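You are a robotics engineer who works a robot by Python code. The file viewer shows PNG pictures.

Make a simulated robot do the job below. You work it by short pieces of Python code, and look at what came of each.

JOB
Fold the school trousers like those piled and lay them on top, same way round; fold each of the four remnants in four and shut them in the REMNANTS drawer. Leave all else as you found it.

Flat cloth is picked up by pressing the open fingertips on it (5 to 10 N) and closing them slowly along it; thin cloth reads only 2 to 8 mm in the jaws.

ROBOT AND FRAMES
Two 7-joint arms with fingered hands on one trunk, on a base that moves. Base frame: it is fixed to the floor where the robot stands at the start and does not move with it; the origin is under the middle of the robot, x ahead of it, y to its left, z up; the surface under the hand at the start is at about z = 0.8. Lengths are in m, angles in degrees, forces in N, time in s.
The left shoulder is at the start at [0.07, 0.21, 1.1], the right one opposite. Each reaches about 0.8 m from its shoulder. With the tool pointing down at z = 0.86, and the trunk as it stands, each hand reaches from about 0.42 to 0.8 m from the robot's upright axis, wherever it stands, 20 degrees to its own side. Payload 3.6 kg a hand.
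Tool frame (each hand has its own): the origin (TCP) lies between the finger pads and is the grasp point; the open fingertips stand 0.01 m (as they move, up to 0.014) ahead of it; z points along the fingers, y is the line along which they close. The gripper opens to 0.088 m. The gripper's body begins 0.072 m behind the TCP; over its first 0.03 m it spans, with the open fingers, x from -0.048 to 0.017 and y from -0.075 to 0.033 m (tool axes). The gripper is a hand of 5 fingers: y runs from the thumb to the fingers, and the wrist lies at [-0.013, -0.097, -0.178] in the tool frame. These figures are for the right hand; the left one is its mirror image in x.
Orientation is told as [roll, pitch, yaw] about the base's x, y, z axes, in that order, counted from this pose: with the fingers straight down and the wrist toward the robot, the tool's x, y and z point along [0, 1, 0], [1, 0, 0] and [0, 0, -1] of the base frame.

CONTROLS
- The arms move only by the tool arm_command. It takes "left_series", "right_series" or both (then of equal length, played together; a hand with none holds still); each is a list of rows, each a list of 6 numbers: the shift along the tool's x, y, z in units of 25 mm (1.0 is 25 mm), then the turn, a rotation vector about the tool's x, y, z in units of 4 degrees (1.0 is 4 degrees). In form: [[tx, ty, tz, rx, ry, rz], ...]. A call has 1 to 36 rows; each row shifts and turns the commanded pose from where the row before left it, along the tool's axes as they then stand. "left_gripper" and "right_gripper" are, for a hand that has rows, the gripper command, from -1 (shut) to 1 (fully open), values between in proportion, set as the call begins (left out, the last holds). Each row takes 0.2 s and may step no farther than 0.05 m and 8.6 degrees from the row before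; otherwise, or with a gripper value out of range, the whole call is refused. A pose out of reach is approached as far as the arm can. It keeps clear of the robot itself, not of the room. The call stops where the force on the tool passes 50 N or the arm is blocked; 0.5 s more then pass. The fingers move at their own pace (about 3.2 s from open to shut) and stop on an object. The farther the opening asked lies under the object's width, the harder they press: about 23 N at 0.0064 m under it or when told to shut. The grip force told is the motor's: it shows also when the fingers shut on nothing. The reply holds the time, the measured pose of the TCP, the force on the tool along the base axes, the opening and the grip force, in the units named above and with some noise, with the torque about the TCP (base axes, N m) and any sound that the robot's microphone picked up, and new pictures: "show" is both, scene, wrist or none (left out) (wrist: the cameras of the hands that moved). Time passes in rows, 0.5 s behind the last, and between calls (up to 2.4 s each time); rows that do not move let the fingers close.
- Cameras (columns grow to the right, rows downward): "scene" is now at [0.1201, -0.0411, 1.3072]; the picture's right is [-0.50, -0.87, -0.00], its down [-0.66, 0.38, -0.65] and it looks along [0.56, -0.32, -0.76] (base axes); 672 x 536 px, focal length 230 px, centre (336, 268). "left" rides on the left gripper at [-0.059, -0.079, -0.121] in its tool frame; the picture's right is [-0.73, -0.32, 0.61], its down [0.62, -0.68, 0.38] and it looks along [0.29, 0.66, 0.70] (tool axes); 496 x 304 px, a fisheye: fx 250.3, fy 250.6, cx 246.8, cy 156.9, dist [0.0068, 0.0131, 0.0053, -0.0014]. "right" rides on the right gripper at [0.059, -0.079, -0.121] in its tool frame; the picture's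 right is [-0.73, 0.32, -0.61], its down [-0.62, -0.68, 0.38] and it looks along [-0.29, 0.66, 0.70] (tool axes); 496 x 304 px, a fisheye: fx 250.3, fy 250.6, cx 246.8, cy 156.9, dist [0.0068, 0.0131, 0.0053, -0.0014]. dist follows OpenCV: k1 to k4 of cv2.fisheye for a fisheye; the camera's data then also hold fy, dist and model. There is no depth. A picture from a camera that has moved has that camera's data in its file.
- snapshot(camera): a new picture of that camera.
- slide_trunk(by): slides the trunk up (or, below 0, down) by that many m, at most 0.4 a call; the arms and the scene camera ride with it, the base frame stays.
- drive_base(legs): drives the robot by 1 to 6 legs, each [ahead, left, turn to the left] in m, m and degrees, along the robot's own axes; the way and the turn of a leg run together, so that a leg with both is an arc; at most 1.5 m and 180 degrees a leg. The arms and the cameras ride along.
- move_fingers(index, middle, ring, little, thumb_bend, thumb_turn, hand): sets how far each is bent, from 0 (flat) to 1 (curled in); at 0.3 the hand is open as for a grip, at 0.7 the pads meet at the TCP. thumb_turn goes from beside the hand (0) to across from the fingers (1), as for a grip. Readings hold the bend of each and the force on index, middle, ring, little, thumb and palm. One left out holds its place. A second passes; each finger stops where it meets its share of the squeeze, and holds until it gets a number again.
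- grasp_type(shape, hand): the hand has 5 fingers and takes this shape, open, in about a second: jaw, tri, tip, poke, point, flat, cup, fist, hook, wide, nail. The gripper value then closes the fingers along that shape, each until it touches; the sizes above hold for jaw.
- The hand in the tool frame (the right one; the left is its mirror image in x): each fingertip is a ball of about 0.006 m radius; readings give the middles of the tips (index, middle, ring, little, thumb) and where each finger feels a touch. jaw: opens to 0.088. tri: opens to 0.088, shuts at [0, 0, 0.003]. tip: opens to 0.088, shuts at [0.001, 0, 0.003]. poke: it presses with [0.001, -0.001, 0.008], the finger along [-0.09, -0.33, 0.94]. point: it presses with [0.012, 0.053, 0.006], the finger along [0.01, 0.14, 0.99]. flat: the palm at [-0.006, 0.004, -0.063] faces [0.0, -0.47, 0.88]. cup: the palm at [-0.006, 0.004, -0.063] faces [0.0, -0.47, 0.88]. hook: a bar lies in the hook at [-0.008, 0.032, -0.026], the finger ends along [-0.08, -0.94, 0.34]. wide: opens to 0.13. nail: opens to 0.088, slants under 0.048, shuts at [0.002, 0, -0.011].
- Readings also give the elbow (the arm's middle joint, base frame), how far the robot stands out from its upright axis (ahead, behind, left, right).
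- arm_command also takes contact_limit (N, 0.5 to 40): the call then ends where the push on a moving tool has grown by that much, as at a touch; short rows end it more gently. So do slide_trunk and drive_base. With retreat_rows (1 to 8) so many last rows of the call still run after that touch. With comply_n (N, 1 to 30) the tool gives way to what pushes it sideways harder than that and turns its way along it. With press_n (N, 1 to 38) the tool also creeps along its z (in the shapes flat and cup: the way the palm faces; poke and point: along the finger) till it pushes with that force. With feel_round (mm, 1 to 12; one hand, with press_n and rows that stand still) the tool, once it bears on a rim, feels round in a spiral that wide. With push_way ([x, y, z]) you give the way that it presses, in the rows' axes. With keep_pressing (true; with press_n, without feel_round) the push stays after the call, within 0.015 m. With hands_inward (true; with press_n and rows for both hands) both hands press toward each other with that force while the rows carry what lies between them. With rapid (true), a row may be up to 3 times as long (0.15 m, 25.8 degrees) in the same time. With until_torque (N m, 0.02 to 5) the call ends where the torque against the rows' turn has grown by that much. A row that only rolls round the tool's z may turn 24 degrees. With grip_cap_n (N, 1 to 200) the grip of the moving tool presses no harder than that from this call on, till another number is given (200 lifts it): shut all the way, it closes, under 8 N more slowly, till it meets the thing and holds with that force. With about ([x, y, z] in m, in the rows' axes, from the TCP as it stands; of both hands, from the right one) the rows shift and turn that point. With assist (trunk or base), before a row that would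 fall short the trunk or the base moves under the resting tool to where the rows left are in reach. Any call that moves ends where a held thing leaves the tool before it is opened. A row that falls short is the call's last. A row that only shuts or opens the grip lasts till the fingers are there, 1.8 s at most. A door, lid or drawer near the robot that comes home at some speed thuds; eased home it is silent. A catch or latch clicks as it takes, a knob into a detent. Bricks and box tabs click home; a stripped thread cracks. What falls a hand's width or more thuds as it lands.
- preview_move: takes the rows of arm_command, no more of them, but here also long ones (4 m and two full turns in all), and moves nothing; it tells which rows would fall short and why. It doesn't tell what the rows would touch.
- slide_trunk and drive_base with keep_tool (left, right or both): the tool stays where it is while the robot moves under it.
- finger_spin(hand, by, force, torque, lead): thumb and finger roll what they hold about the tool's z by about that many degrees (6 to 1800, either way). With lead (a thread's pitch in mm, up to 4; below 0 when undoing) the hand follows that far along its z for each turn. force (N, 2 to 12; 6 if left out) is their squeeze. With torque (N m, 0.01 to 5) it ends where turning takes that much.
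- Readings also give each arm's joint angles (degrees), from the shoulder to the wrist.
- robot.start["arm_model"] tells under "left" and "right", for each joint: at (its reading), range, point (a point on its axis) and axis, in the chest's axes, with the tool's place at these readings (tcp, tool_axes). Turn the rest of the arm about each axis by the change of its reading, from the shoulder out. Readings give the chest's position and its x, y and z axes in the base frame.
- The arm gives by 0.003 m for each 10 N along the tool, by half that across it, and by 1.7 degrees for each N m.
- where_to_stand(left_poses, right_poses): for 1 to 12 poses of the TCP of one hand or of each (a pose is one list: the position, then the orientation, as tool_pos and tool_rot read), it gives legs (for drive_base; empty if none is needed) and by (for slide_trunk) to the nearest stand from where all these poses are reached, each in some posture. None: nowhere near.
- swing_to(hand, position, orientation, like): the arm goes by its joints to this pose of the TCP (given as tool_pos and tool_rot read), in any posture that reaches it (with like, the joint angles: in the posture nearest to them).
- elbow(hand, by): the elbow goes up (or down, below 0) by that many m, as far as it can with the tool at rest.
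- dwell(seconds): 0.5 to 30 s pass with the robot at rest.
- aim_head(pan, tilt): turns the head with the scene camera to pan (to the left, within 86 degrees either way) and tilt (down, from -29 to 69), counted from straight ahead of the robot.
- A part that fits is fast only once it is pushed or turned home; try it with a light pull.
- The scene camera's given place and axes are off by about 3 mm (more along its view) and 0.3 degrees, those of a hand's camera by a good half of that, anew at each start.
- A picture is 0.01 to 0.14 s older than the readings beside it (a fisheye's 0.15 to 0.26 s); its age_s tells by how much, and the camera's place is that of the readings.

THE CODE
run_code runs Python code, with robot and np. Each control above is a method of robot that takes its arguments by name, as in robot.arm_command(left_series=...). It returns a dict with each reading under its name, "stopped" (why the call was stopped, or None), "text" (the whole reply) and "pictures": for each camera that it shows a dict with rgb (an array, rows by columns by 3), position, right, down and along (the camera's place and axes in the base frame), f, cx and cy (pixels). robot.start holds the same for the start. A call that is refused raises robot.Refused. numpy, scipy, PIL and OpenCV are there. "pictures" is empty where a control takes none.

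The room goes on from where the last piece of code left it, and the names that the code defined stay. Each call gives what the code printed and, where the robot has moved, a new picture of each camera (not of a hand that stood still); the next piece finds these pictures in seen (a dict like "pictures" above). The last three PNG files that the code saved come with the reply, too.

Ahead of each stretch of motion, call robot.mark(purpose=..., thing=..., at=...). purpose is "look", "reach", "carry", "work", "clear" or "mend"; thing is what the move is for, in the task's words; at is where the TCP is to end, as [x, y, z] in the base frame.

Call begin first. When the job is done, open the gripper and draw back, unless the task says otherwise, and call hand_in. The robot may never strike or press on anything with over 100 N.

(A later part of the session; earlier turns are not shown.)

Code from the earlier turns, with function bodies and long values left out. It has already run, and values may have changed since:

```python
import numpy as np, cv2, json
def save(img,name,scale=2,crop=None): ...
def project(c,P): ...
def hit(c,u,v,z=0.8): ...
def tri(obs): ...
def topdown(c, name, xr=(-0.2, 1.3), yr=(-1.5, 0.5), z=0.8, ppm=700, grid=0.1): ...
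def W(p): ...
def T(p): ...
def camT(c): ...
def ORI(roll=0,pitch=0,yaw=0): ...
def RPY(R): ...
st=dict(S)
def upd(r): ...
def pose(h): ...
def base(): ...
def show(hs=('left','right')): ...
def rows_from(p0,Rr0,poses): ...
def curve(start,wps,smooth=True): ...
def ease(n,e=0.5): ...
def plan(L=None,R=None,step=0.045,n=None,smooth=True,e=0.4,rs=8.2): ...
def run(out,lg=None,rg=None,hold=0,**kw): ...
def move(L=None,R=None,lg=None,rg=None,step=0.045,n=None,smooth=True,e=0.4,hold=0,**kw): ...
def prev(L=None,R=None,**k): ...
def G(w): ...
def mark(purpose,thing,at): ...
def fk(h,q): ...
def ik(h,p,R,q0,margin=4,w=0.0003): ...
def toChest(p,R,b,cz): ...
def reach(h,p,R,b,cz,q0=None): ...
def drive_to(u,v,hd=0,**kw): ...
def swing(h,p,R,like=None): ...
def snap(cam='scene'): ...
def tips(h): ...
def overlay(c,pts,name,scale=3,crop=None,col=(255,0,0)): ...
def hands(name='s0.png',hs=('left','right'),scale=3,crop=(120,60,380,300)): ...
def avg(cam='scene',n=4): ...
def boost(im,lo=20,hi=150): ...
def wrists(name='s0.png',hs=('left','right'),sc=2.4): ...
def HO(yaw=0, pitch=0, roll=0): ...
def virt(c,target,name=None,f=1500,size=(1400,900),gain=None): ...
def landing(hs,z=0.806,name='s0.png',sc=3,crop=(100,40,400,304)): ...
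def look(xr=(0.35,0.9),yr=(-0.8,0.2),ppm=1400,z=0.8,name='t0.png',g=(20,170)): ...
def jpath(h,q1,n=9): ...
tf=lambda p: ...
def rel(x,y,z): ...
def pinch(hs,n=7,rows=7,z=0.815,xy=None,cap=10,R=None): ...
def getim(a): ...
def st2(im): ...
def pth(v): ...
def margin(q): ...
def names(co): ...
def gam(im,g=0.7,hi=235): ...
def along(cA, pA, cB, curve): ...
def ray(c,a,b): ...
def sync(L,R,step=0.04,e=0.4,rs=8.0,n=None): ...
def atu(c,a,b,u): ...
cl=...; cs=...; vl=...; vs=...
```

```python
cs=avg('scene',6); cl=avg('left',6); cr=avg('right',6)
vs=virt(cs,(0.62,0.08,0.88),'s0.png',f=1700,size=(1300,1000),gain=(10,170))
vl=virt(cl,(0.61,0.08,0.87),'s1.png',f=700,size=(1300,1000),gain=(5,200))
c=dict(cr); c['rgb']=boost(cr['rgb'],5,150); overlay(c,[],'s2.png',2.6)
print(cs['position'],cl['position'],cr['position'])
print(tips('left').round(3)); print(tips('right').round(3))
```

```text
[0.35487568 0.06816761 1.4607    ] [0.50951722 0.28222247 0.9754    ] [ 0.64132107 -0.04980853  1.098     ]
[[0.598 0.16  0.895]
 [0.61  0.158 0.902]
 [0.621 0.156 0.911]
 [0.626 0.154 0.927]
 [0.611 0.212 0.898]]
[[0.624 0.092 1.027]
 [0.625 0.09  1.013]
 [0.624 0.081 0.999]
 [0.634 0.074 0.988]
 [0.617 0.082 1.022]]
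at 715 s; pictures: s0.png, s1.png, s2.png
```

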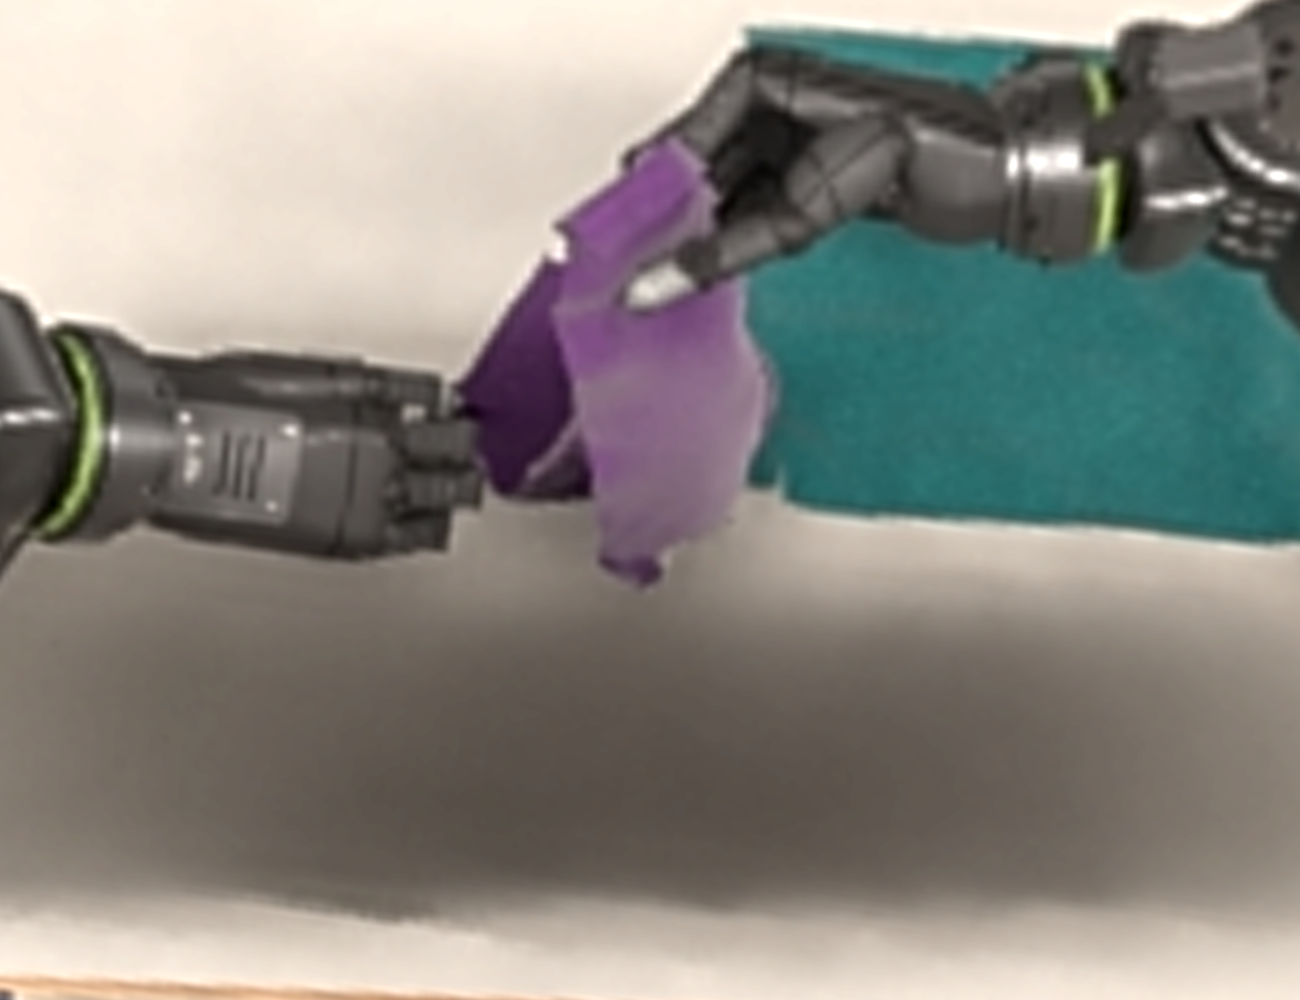

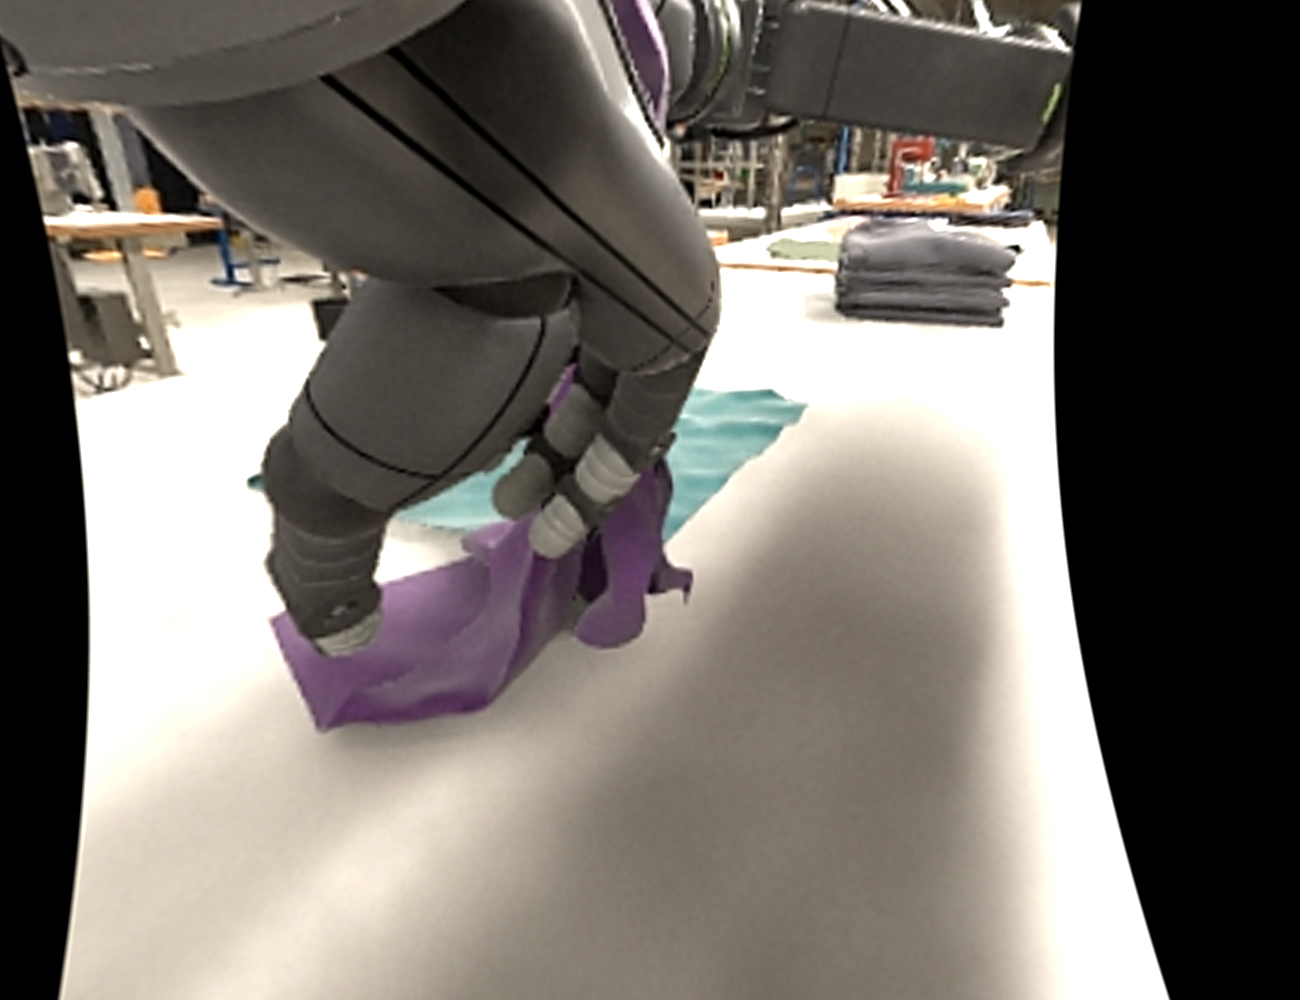

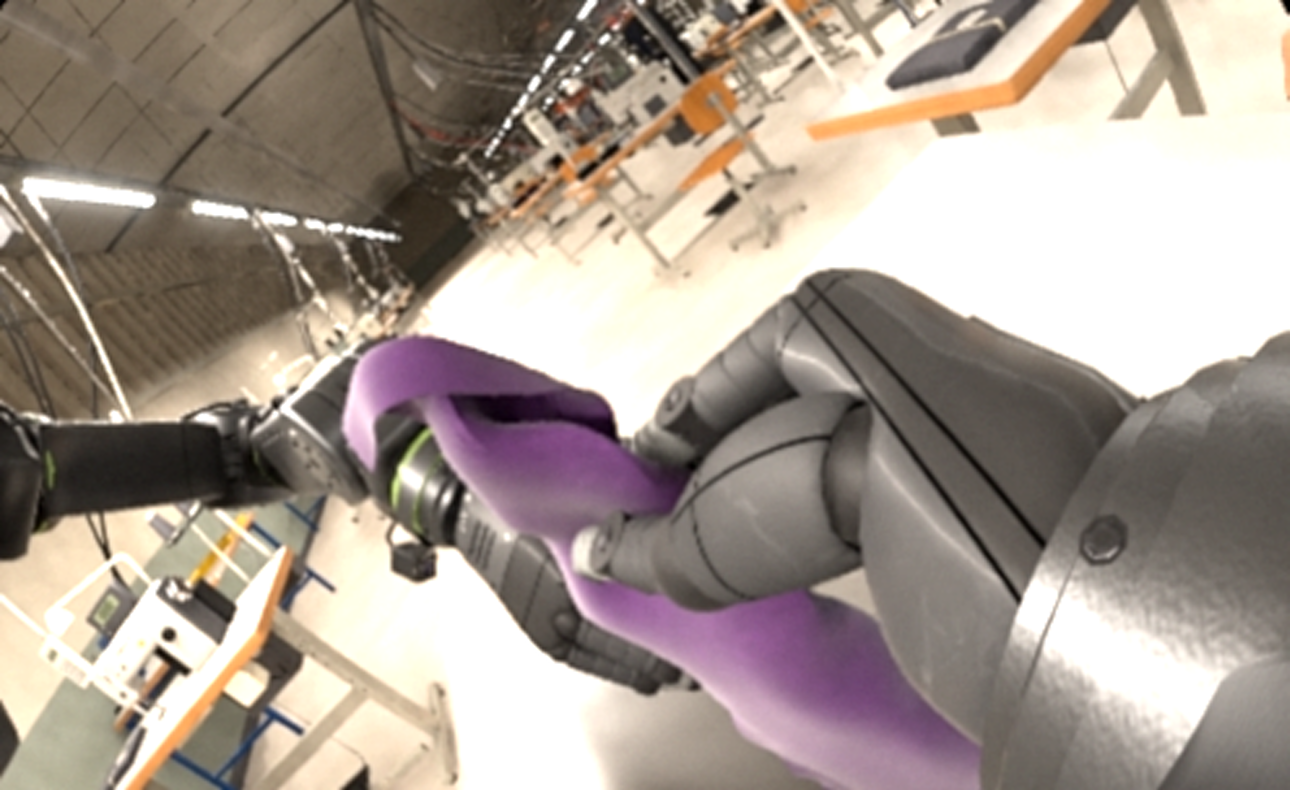

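```python
for p in [(272,620),(320,730),(490,705),(465,540),(610,645),(688,598),(250,483),(580,600),(385,582)]:
    print('L',p,hit(vl,*p,0.803).round(3))
for p in [(455,395),(555,260),(490,495),(595,495),(530,480),(645,585),(750,30),(785,505),(770,400),(752,485)]:
    print('S',p,hit(vs,*p,0.803).round(3))
c=dict(cl); c['rgb']=boost(cl['rgb'],5,200)
vl2=virt(cl,(0.66,0.10,0.82),'s0.png',f=1800,size=(1400,900),gain=(5,190))
c=dict(cs); c['rgb']=boost(cs['rgb'],10,170); topdown(c,'s1.png',xr=(0.42,1.0),yr=(-0.36,0.4),ppm=1600,z=0.803)
```

```text
L (272, 620) [0.764 0.131 0.803]
L (320, 730) [0.692 0.168 0.803]
L (490, 705) [0.648 0.132 0.803]
L (465, 540) [0.738 0.038 0.803]
L (610, 645) [0.627 0.082 0.803]
L (688, 598) [0.612 0.037 0.803]
L (250, 483) [0.905 0.039 0.803]
L (580, 600) [0.655 0.06  0.803]
L (385, 582) [0.744 0.087 0.803]
S (455, 395) [0.702 0.169 0.803]
S (555, 260) [0.773 0.13  0.803]
S (490, 495) [0.654 0.15  0.803]
S (595, 495) [0.656 0.105 0.803]
S (530, 480) [0.662 0.133 0.803]
S (645, 585) [0.616 0.082 0.803]
S (750, 30) [0.909 0.044 0.803]
S (785, 505) [0.655 0.024 0.803]
S (770, 400) [0.706 0.031 0.803]
S (752, 485) [0.664 0.038 0.803]
at 715 s; pictures: s0.png, s1.png
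```

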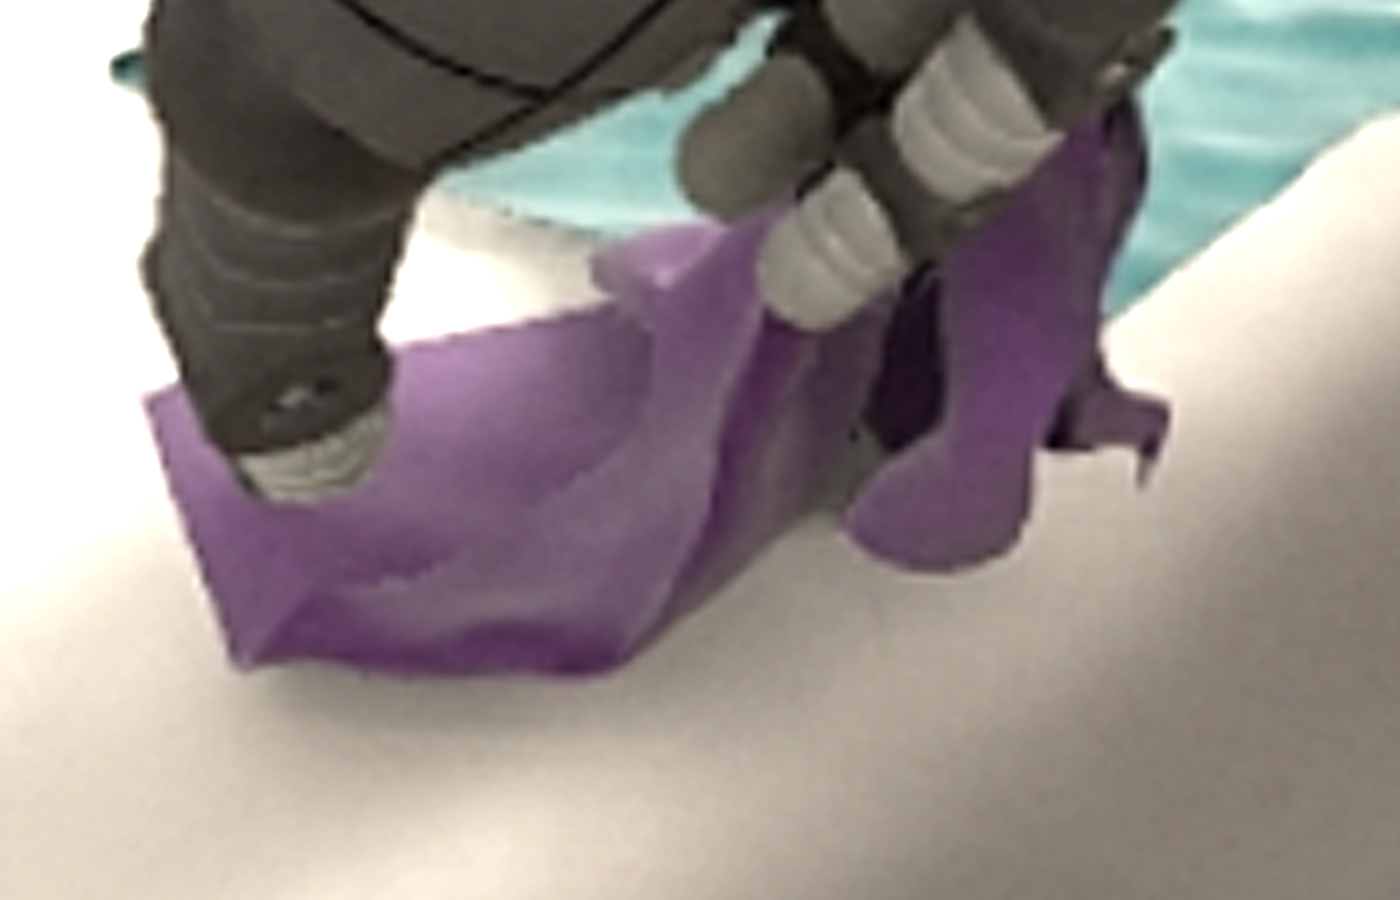

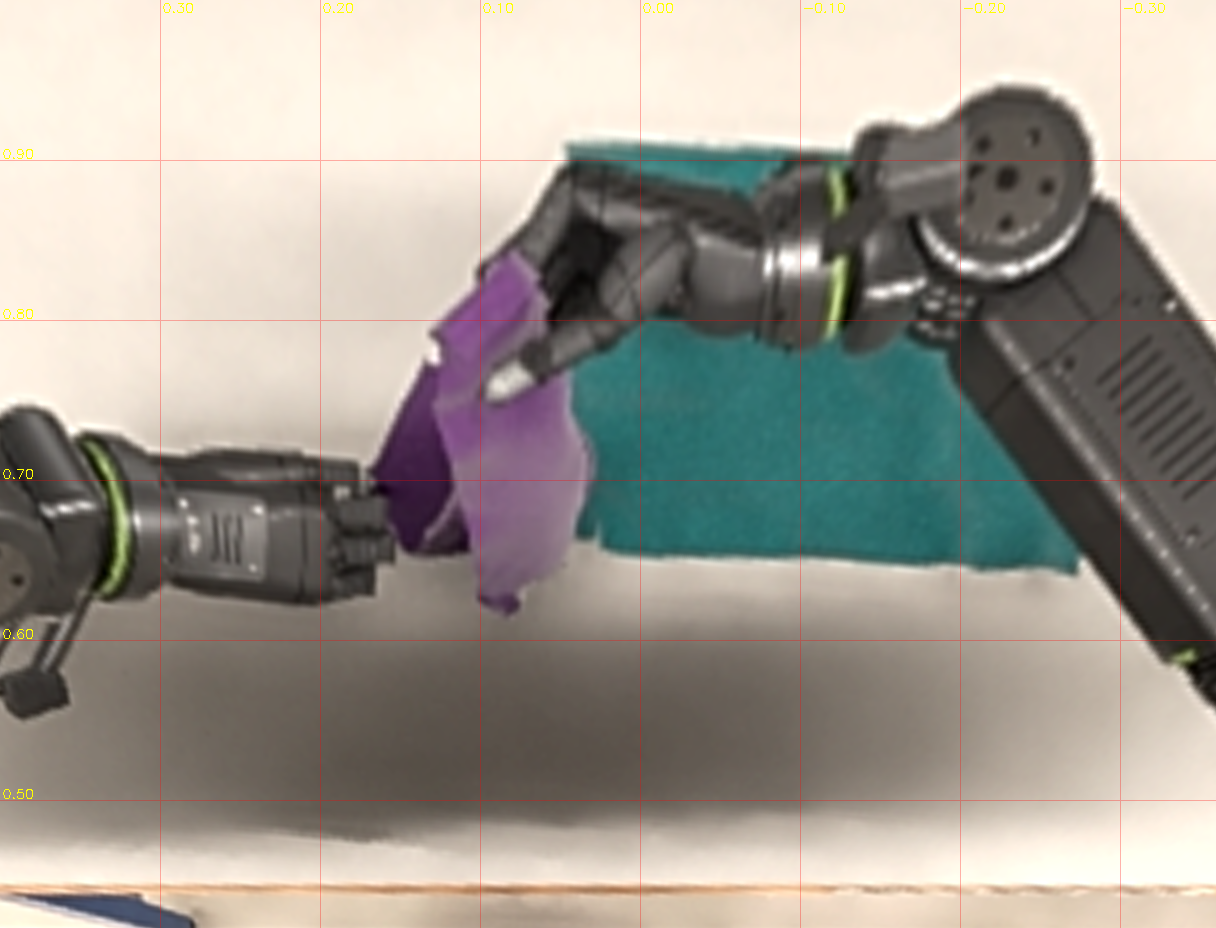

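```python
L=[((0.585,0.30,0.905),HO(-100,0,30))]
R=[((0.615,0.18,1.02),HO(42,0,82))]
out,ok=sync(L,R,0.025)
if ok:
    mark('work','purple remnant',R[-1][0])
    run(out)
show()
cs=avg('scene',6); cl=avg('left',6)
vs=virt(cs,(0.62,0.13,0.88),'s0.png',f=1700,size=(1300,1000),gain=(10,170))
vl=virt(cl,(0.63,0.13,0.86),'s1.png',f=1100,size=(1300,1000),gain=(5,200))
```

```text
6 rows; dist [0.161 0.162 0.164 0.166 0.168 0.169] every row is in reach
t 717.3 stopped None base [0.233 0.073 0.049] chest z 1.2606
  left [0.5853 0.2993 0.9055] [  29.7    0.  -100.1] F [-0.3 -1.4  1.3] open 0.0401 grip 0.0 ff [0.1, 0.1, 0.0, 0.0, 0.0, 0.1] q [13.2, 81.9, -51.8, 126.8, 90.9, -24.7, -86.5]
  right [0.6158 0.1798 1.0199] [82.1 -0.1 41.8] F [-0.8  0.9  0.2] open 0.0 grip 10.6 ff [0.0, 0.0, 0.0, 0.0, 0.0, 0.0] q [29.1, 21.7, -50.6, 96.2, 109.5, -47.2, 12.4]
at 717 s; pictures: scene, right, left, s0.png, s1.png
```

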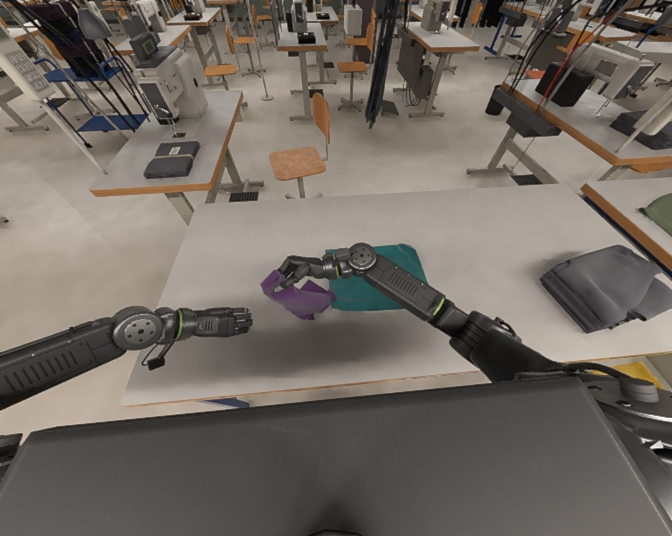

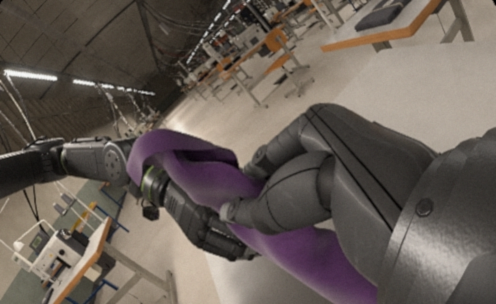

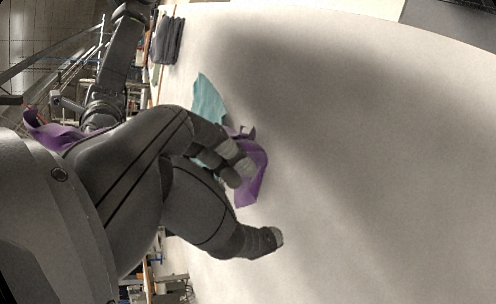

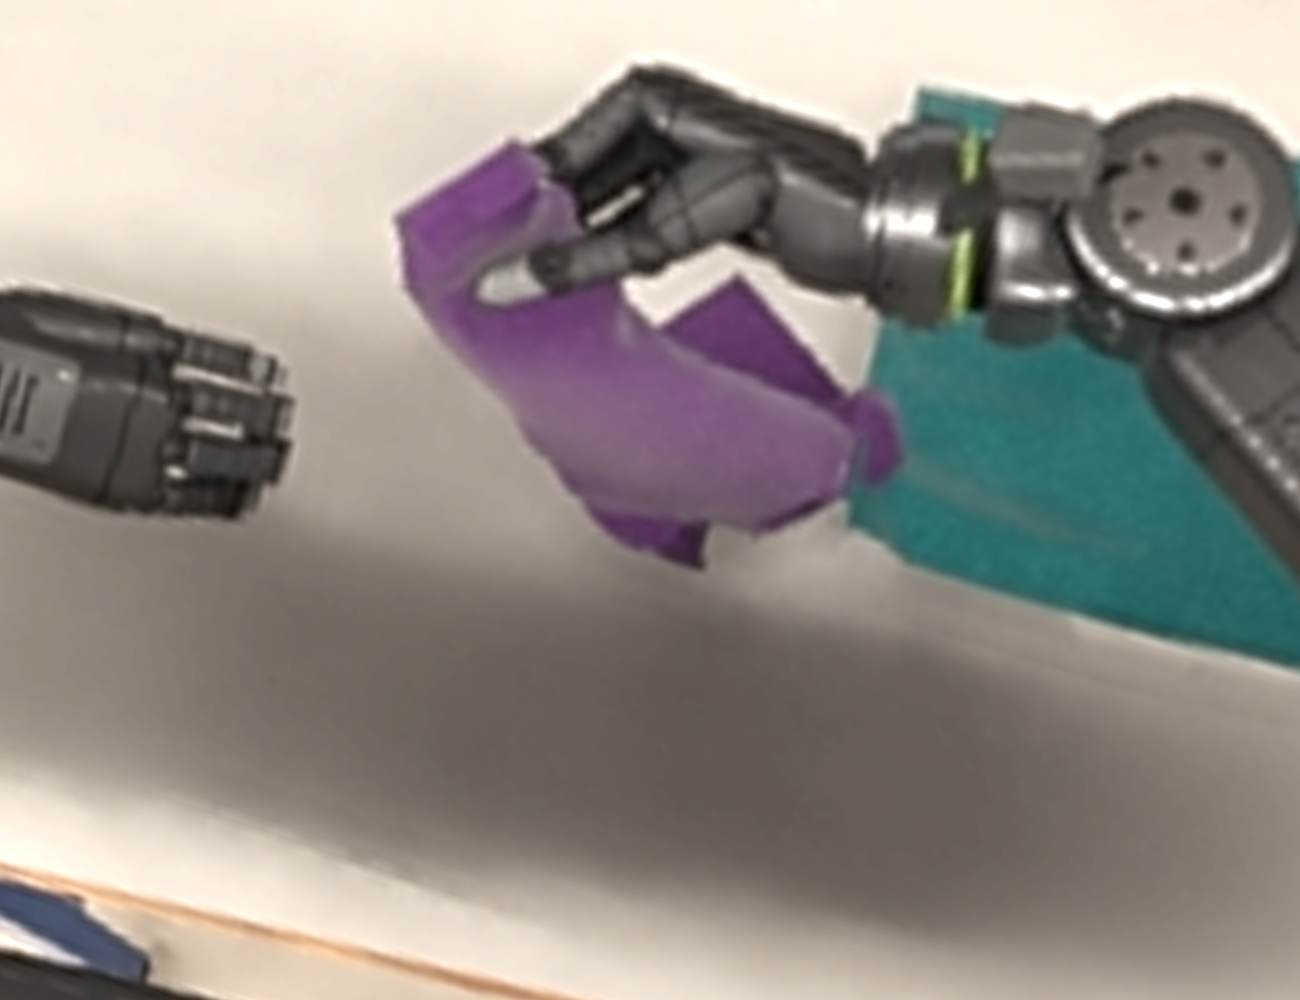

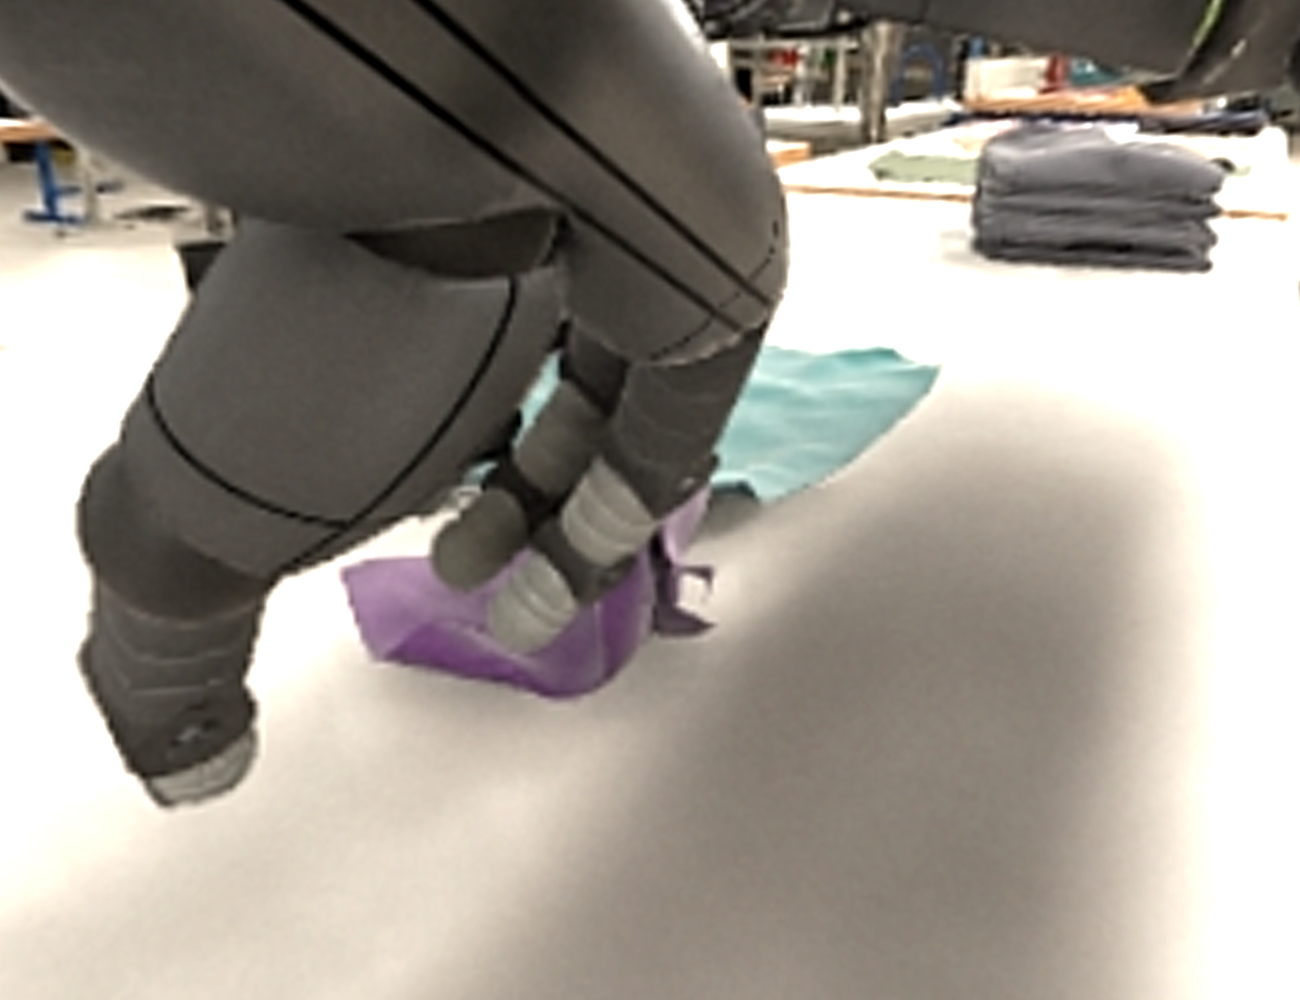

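```python
print('C',tri([(vs,704,568),(vl,715,627)]))
print('A',tri([(vs,750,535),(vl,708,598)]), tri([(vs,750,535),(vl,713,568)]))
print('D',tri([(vs,740,275),(vl,342,570)]))
for p in [(378,660),(570,698),(430,622),(640,630)]: print(p,hit(vl,*p,0.803).round(3))
for p in [(650,552),(600,525),(580,498),(880,440),(845,525),(905,560),(918,88)]: print('S',p,hit(vs,*p,0.803).round(3))
vl2=virt(cl,(0.66,0.12,0.82),'s0.png',f=2800,size=(1400,900),gain=(5,190))
vs2=virt(cs,(0.66,0.11,0.85),'s1.png',f=3200,size=(1400,1000),gain=(10,150))
cr=avg('right',6); vr=virt(cr,(0.64,0.14,0.86),'s2.png',f=700,size=(1200,900),gain=(5,150))
```

```text
C (array([0.62189231, 0.10768369, 0.81101239]), [array([-0.3,  9.7]), array([-11. ,  -5.9])])
A (array([0.63578752, 0.09128184, 0.81292073]), [array([-0.5, 18.9]), array([-20.2, -11.1])]) (array([0.63264472, 0.09113661, 0.82399179]), [array([-0.2, 15.2]), array([-16.2,  -8.7])])
D (array([0.76949704, 0.12142381, 0.80419722]), [array([2.1, 8.8]), array([-9.9, -4.9])])
(378, 660) [0.709 0.166 0.803]
(570, 698) [0.643 0.157 0.803]
(430, 622) [0.71  0.138 0.803]
(640, 630) [0.644 0.11  0.803]
S (650, 552) [0.632 0.133 0.803]
S (600, 525) [0.639 0.156 0.803]
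S (580, 498) [0.649 0.167 0.803]
S (880, 440) [0.706 0.047 0.803]
S (845, 525) [0.662 0.055 0.803]
S (905, 560) [0.652 0.027 0.803]
S (918, 88) [0.898 0.061 0.803]
at 717 s; pictures: s0.png, s1.png, s2.png
```

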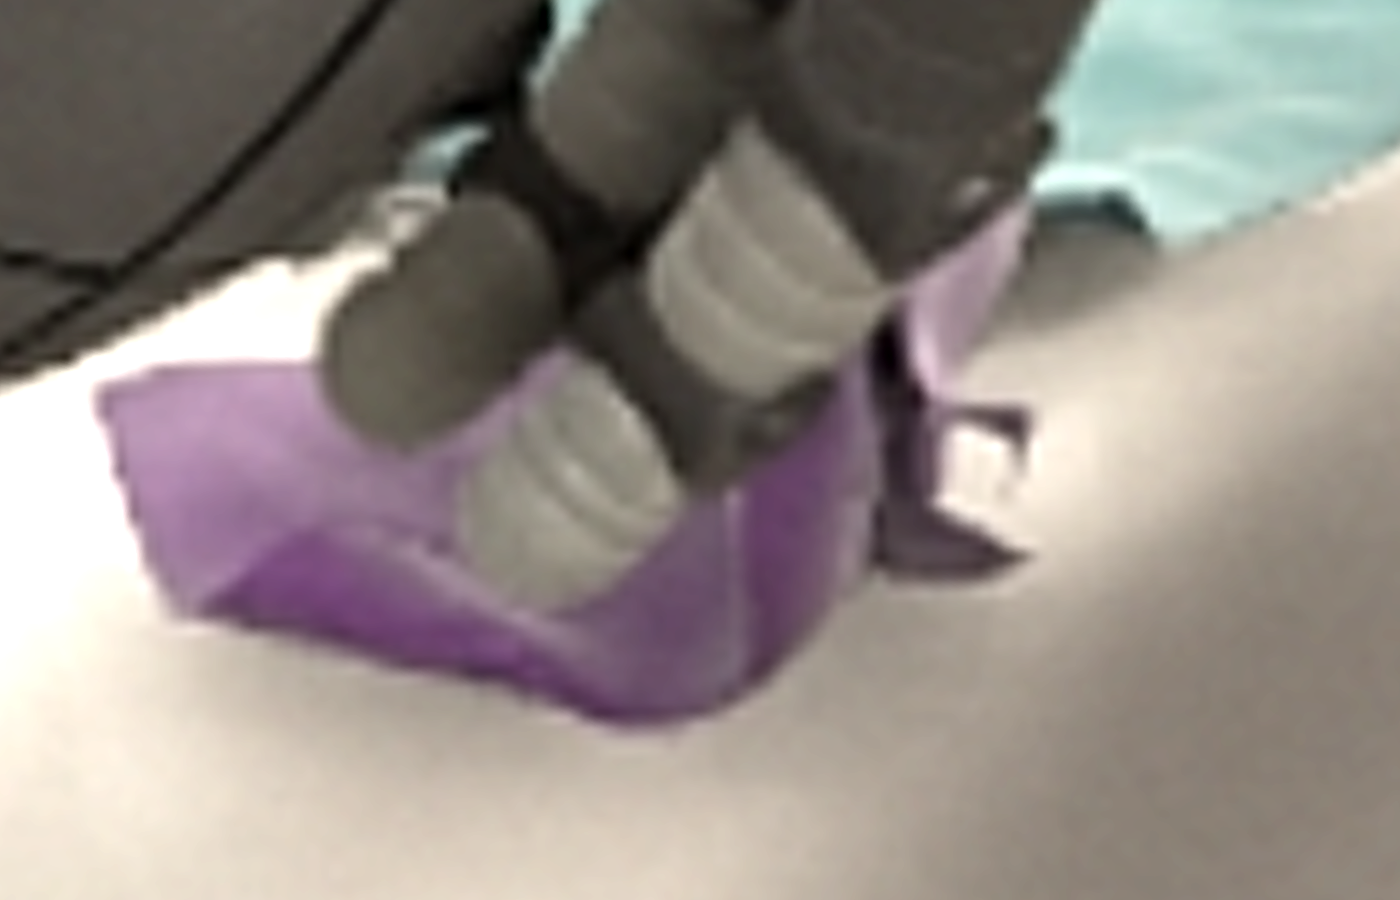

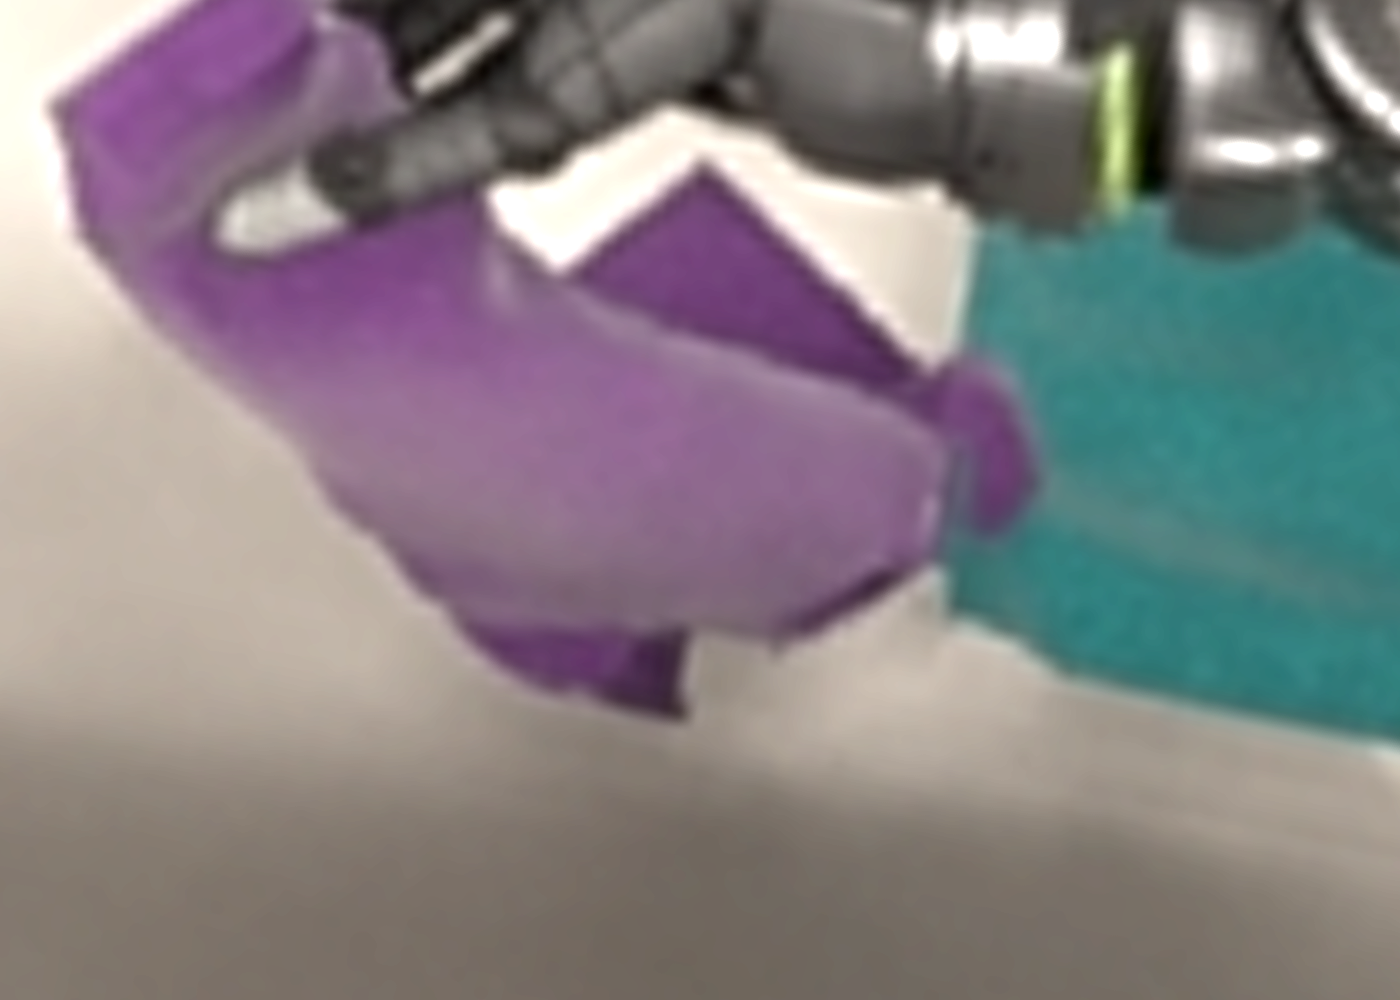

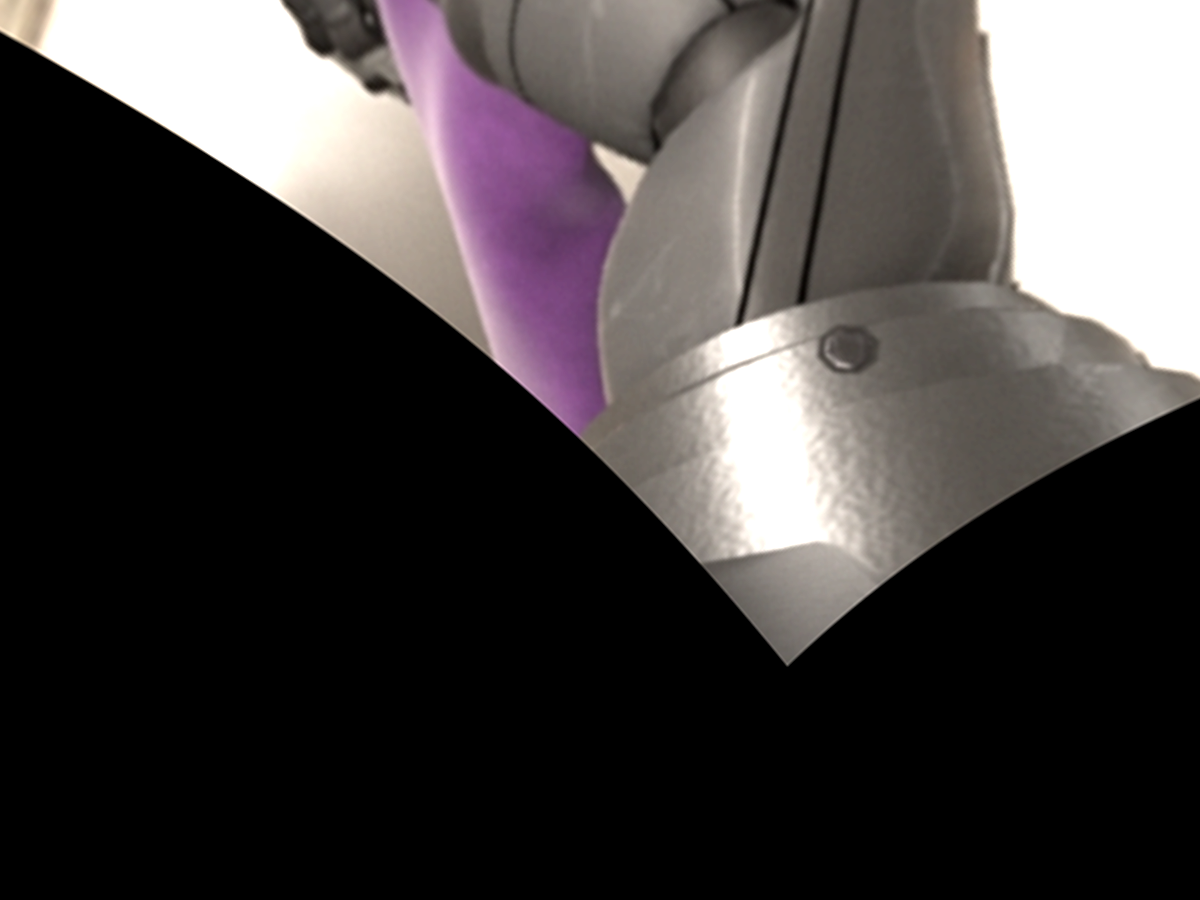

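```python
for yaw in [0,-15,-30]:
    r=prev(R=[((0.69,0.195,1.075),HO(yaw,0,82))],step=0.03)
print(reach('right',(0.69,0.195,1.075),HO(-15,0,82),base(),1.26,st['right_joint angles']))
```

```text
7 rows: every row is in reach
right fingertips at the last pose, as now bent (base frame): [[0.719, -0.06, 1.079], [0.719, -0.062, 1.066], [0.711, -0.064, 1.052], [0.709, -0.077, 1.041], [0.708, -0.058, 1.075]]
9 rows: every row is in reach
right fingertips at the last pose, as now bent (base frame): [[0.72, -0.062, 1.079], [0.719, -0.063, 1.066], [0.711, -0.064, 1.052], [0.705, -0.075, 1.041], [0.71, -0.056, 1.075]]
11 rows: every row is in reach
right fingertips at the last pose, as now bent (base frame): [[0.72, -0.063, 1.079], [0.719, -0.064, 1.066], [0.711, -0.063, 1.052], [0.702, -0.072, 1.041], [0.712, -0.056, 1.075]]
(array([ -6., -16., -27., 119.,  14., -41.,  56.]), np.float64(0.0), array([ 0.06, -0.11,  0.97]))
at 717 s; pictures: scene
```

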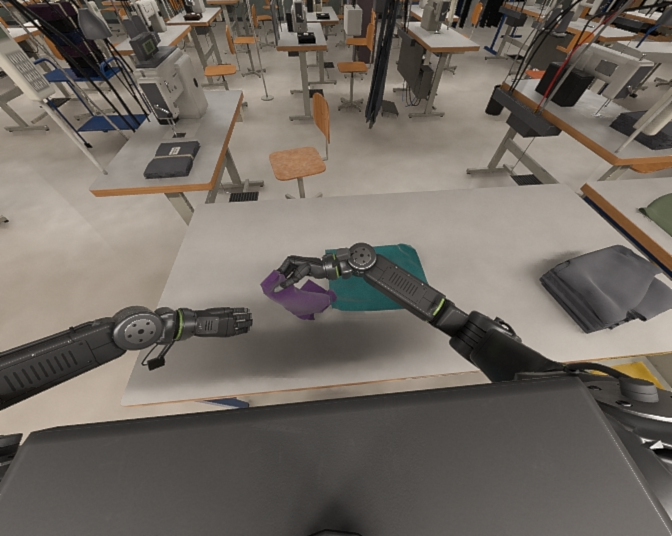

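```python
mark('work','purple remnant',(0.69,0.195,1.075))
move(R=[((0.66,0.19,1.065),HO(20,0,82)),((0.69,0.195,1.075),HO(-12,0,82))],step=0.03)
show()
cs=avg('scene',6); cl=avg('left',6)
vs=virt(cs,(0.68,0.16,0.9),'s0.png',f=2000,size=(1300,1000),gain=(10,170))
vl=virt(cl,(0.68,0.16,0.88),'s1.png',f=1100,size=(1300,1000),gain=(5,200))
```

```text
t 719.4 stopped None base [ 0.233  0.073 -0.051] chest z 1.2606
  left [0.5853 0.2993 0.9055] [  29.7    0.  -100.1] F [-0.5 -1.3  1.1] open 0.0401 grip 0.1 ff [0.0, 0.0, 0.0, 0.0, 0.0, 0.0] q [13.3, 81.7, -51.7, 126.7, 90.7, -24.8, -86.3]
  right [0.6902 0.1953 1.0755] [ 82.   -0.3 -11.8] F [-0.2  1.3 -0.6] open 0.0 grip 9.8 ff [0.1, 0.1, 0.0, 0.0, 0.1, 0.0] q [6.5, 2.2, -37.9, 118.4, 6.5, -38.1, 85.2]
at 719 s; pictures: scene, right, s0.png, s1.png
```

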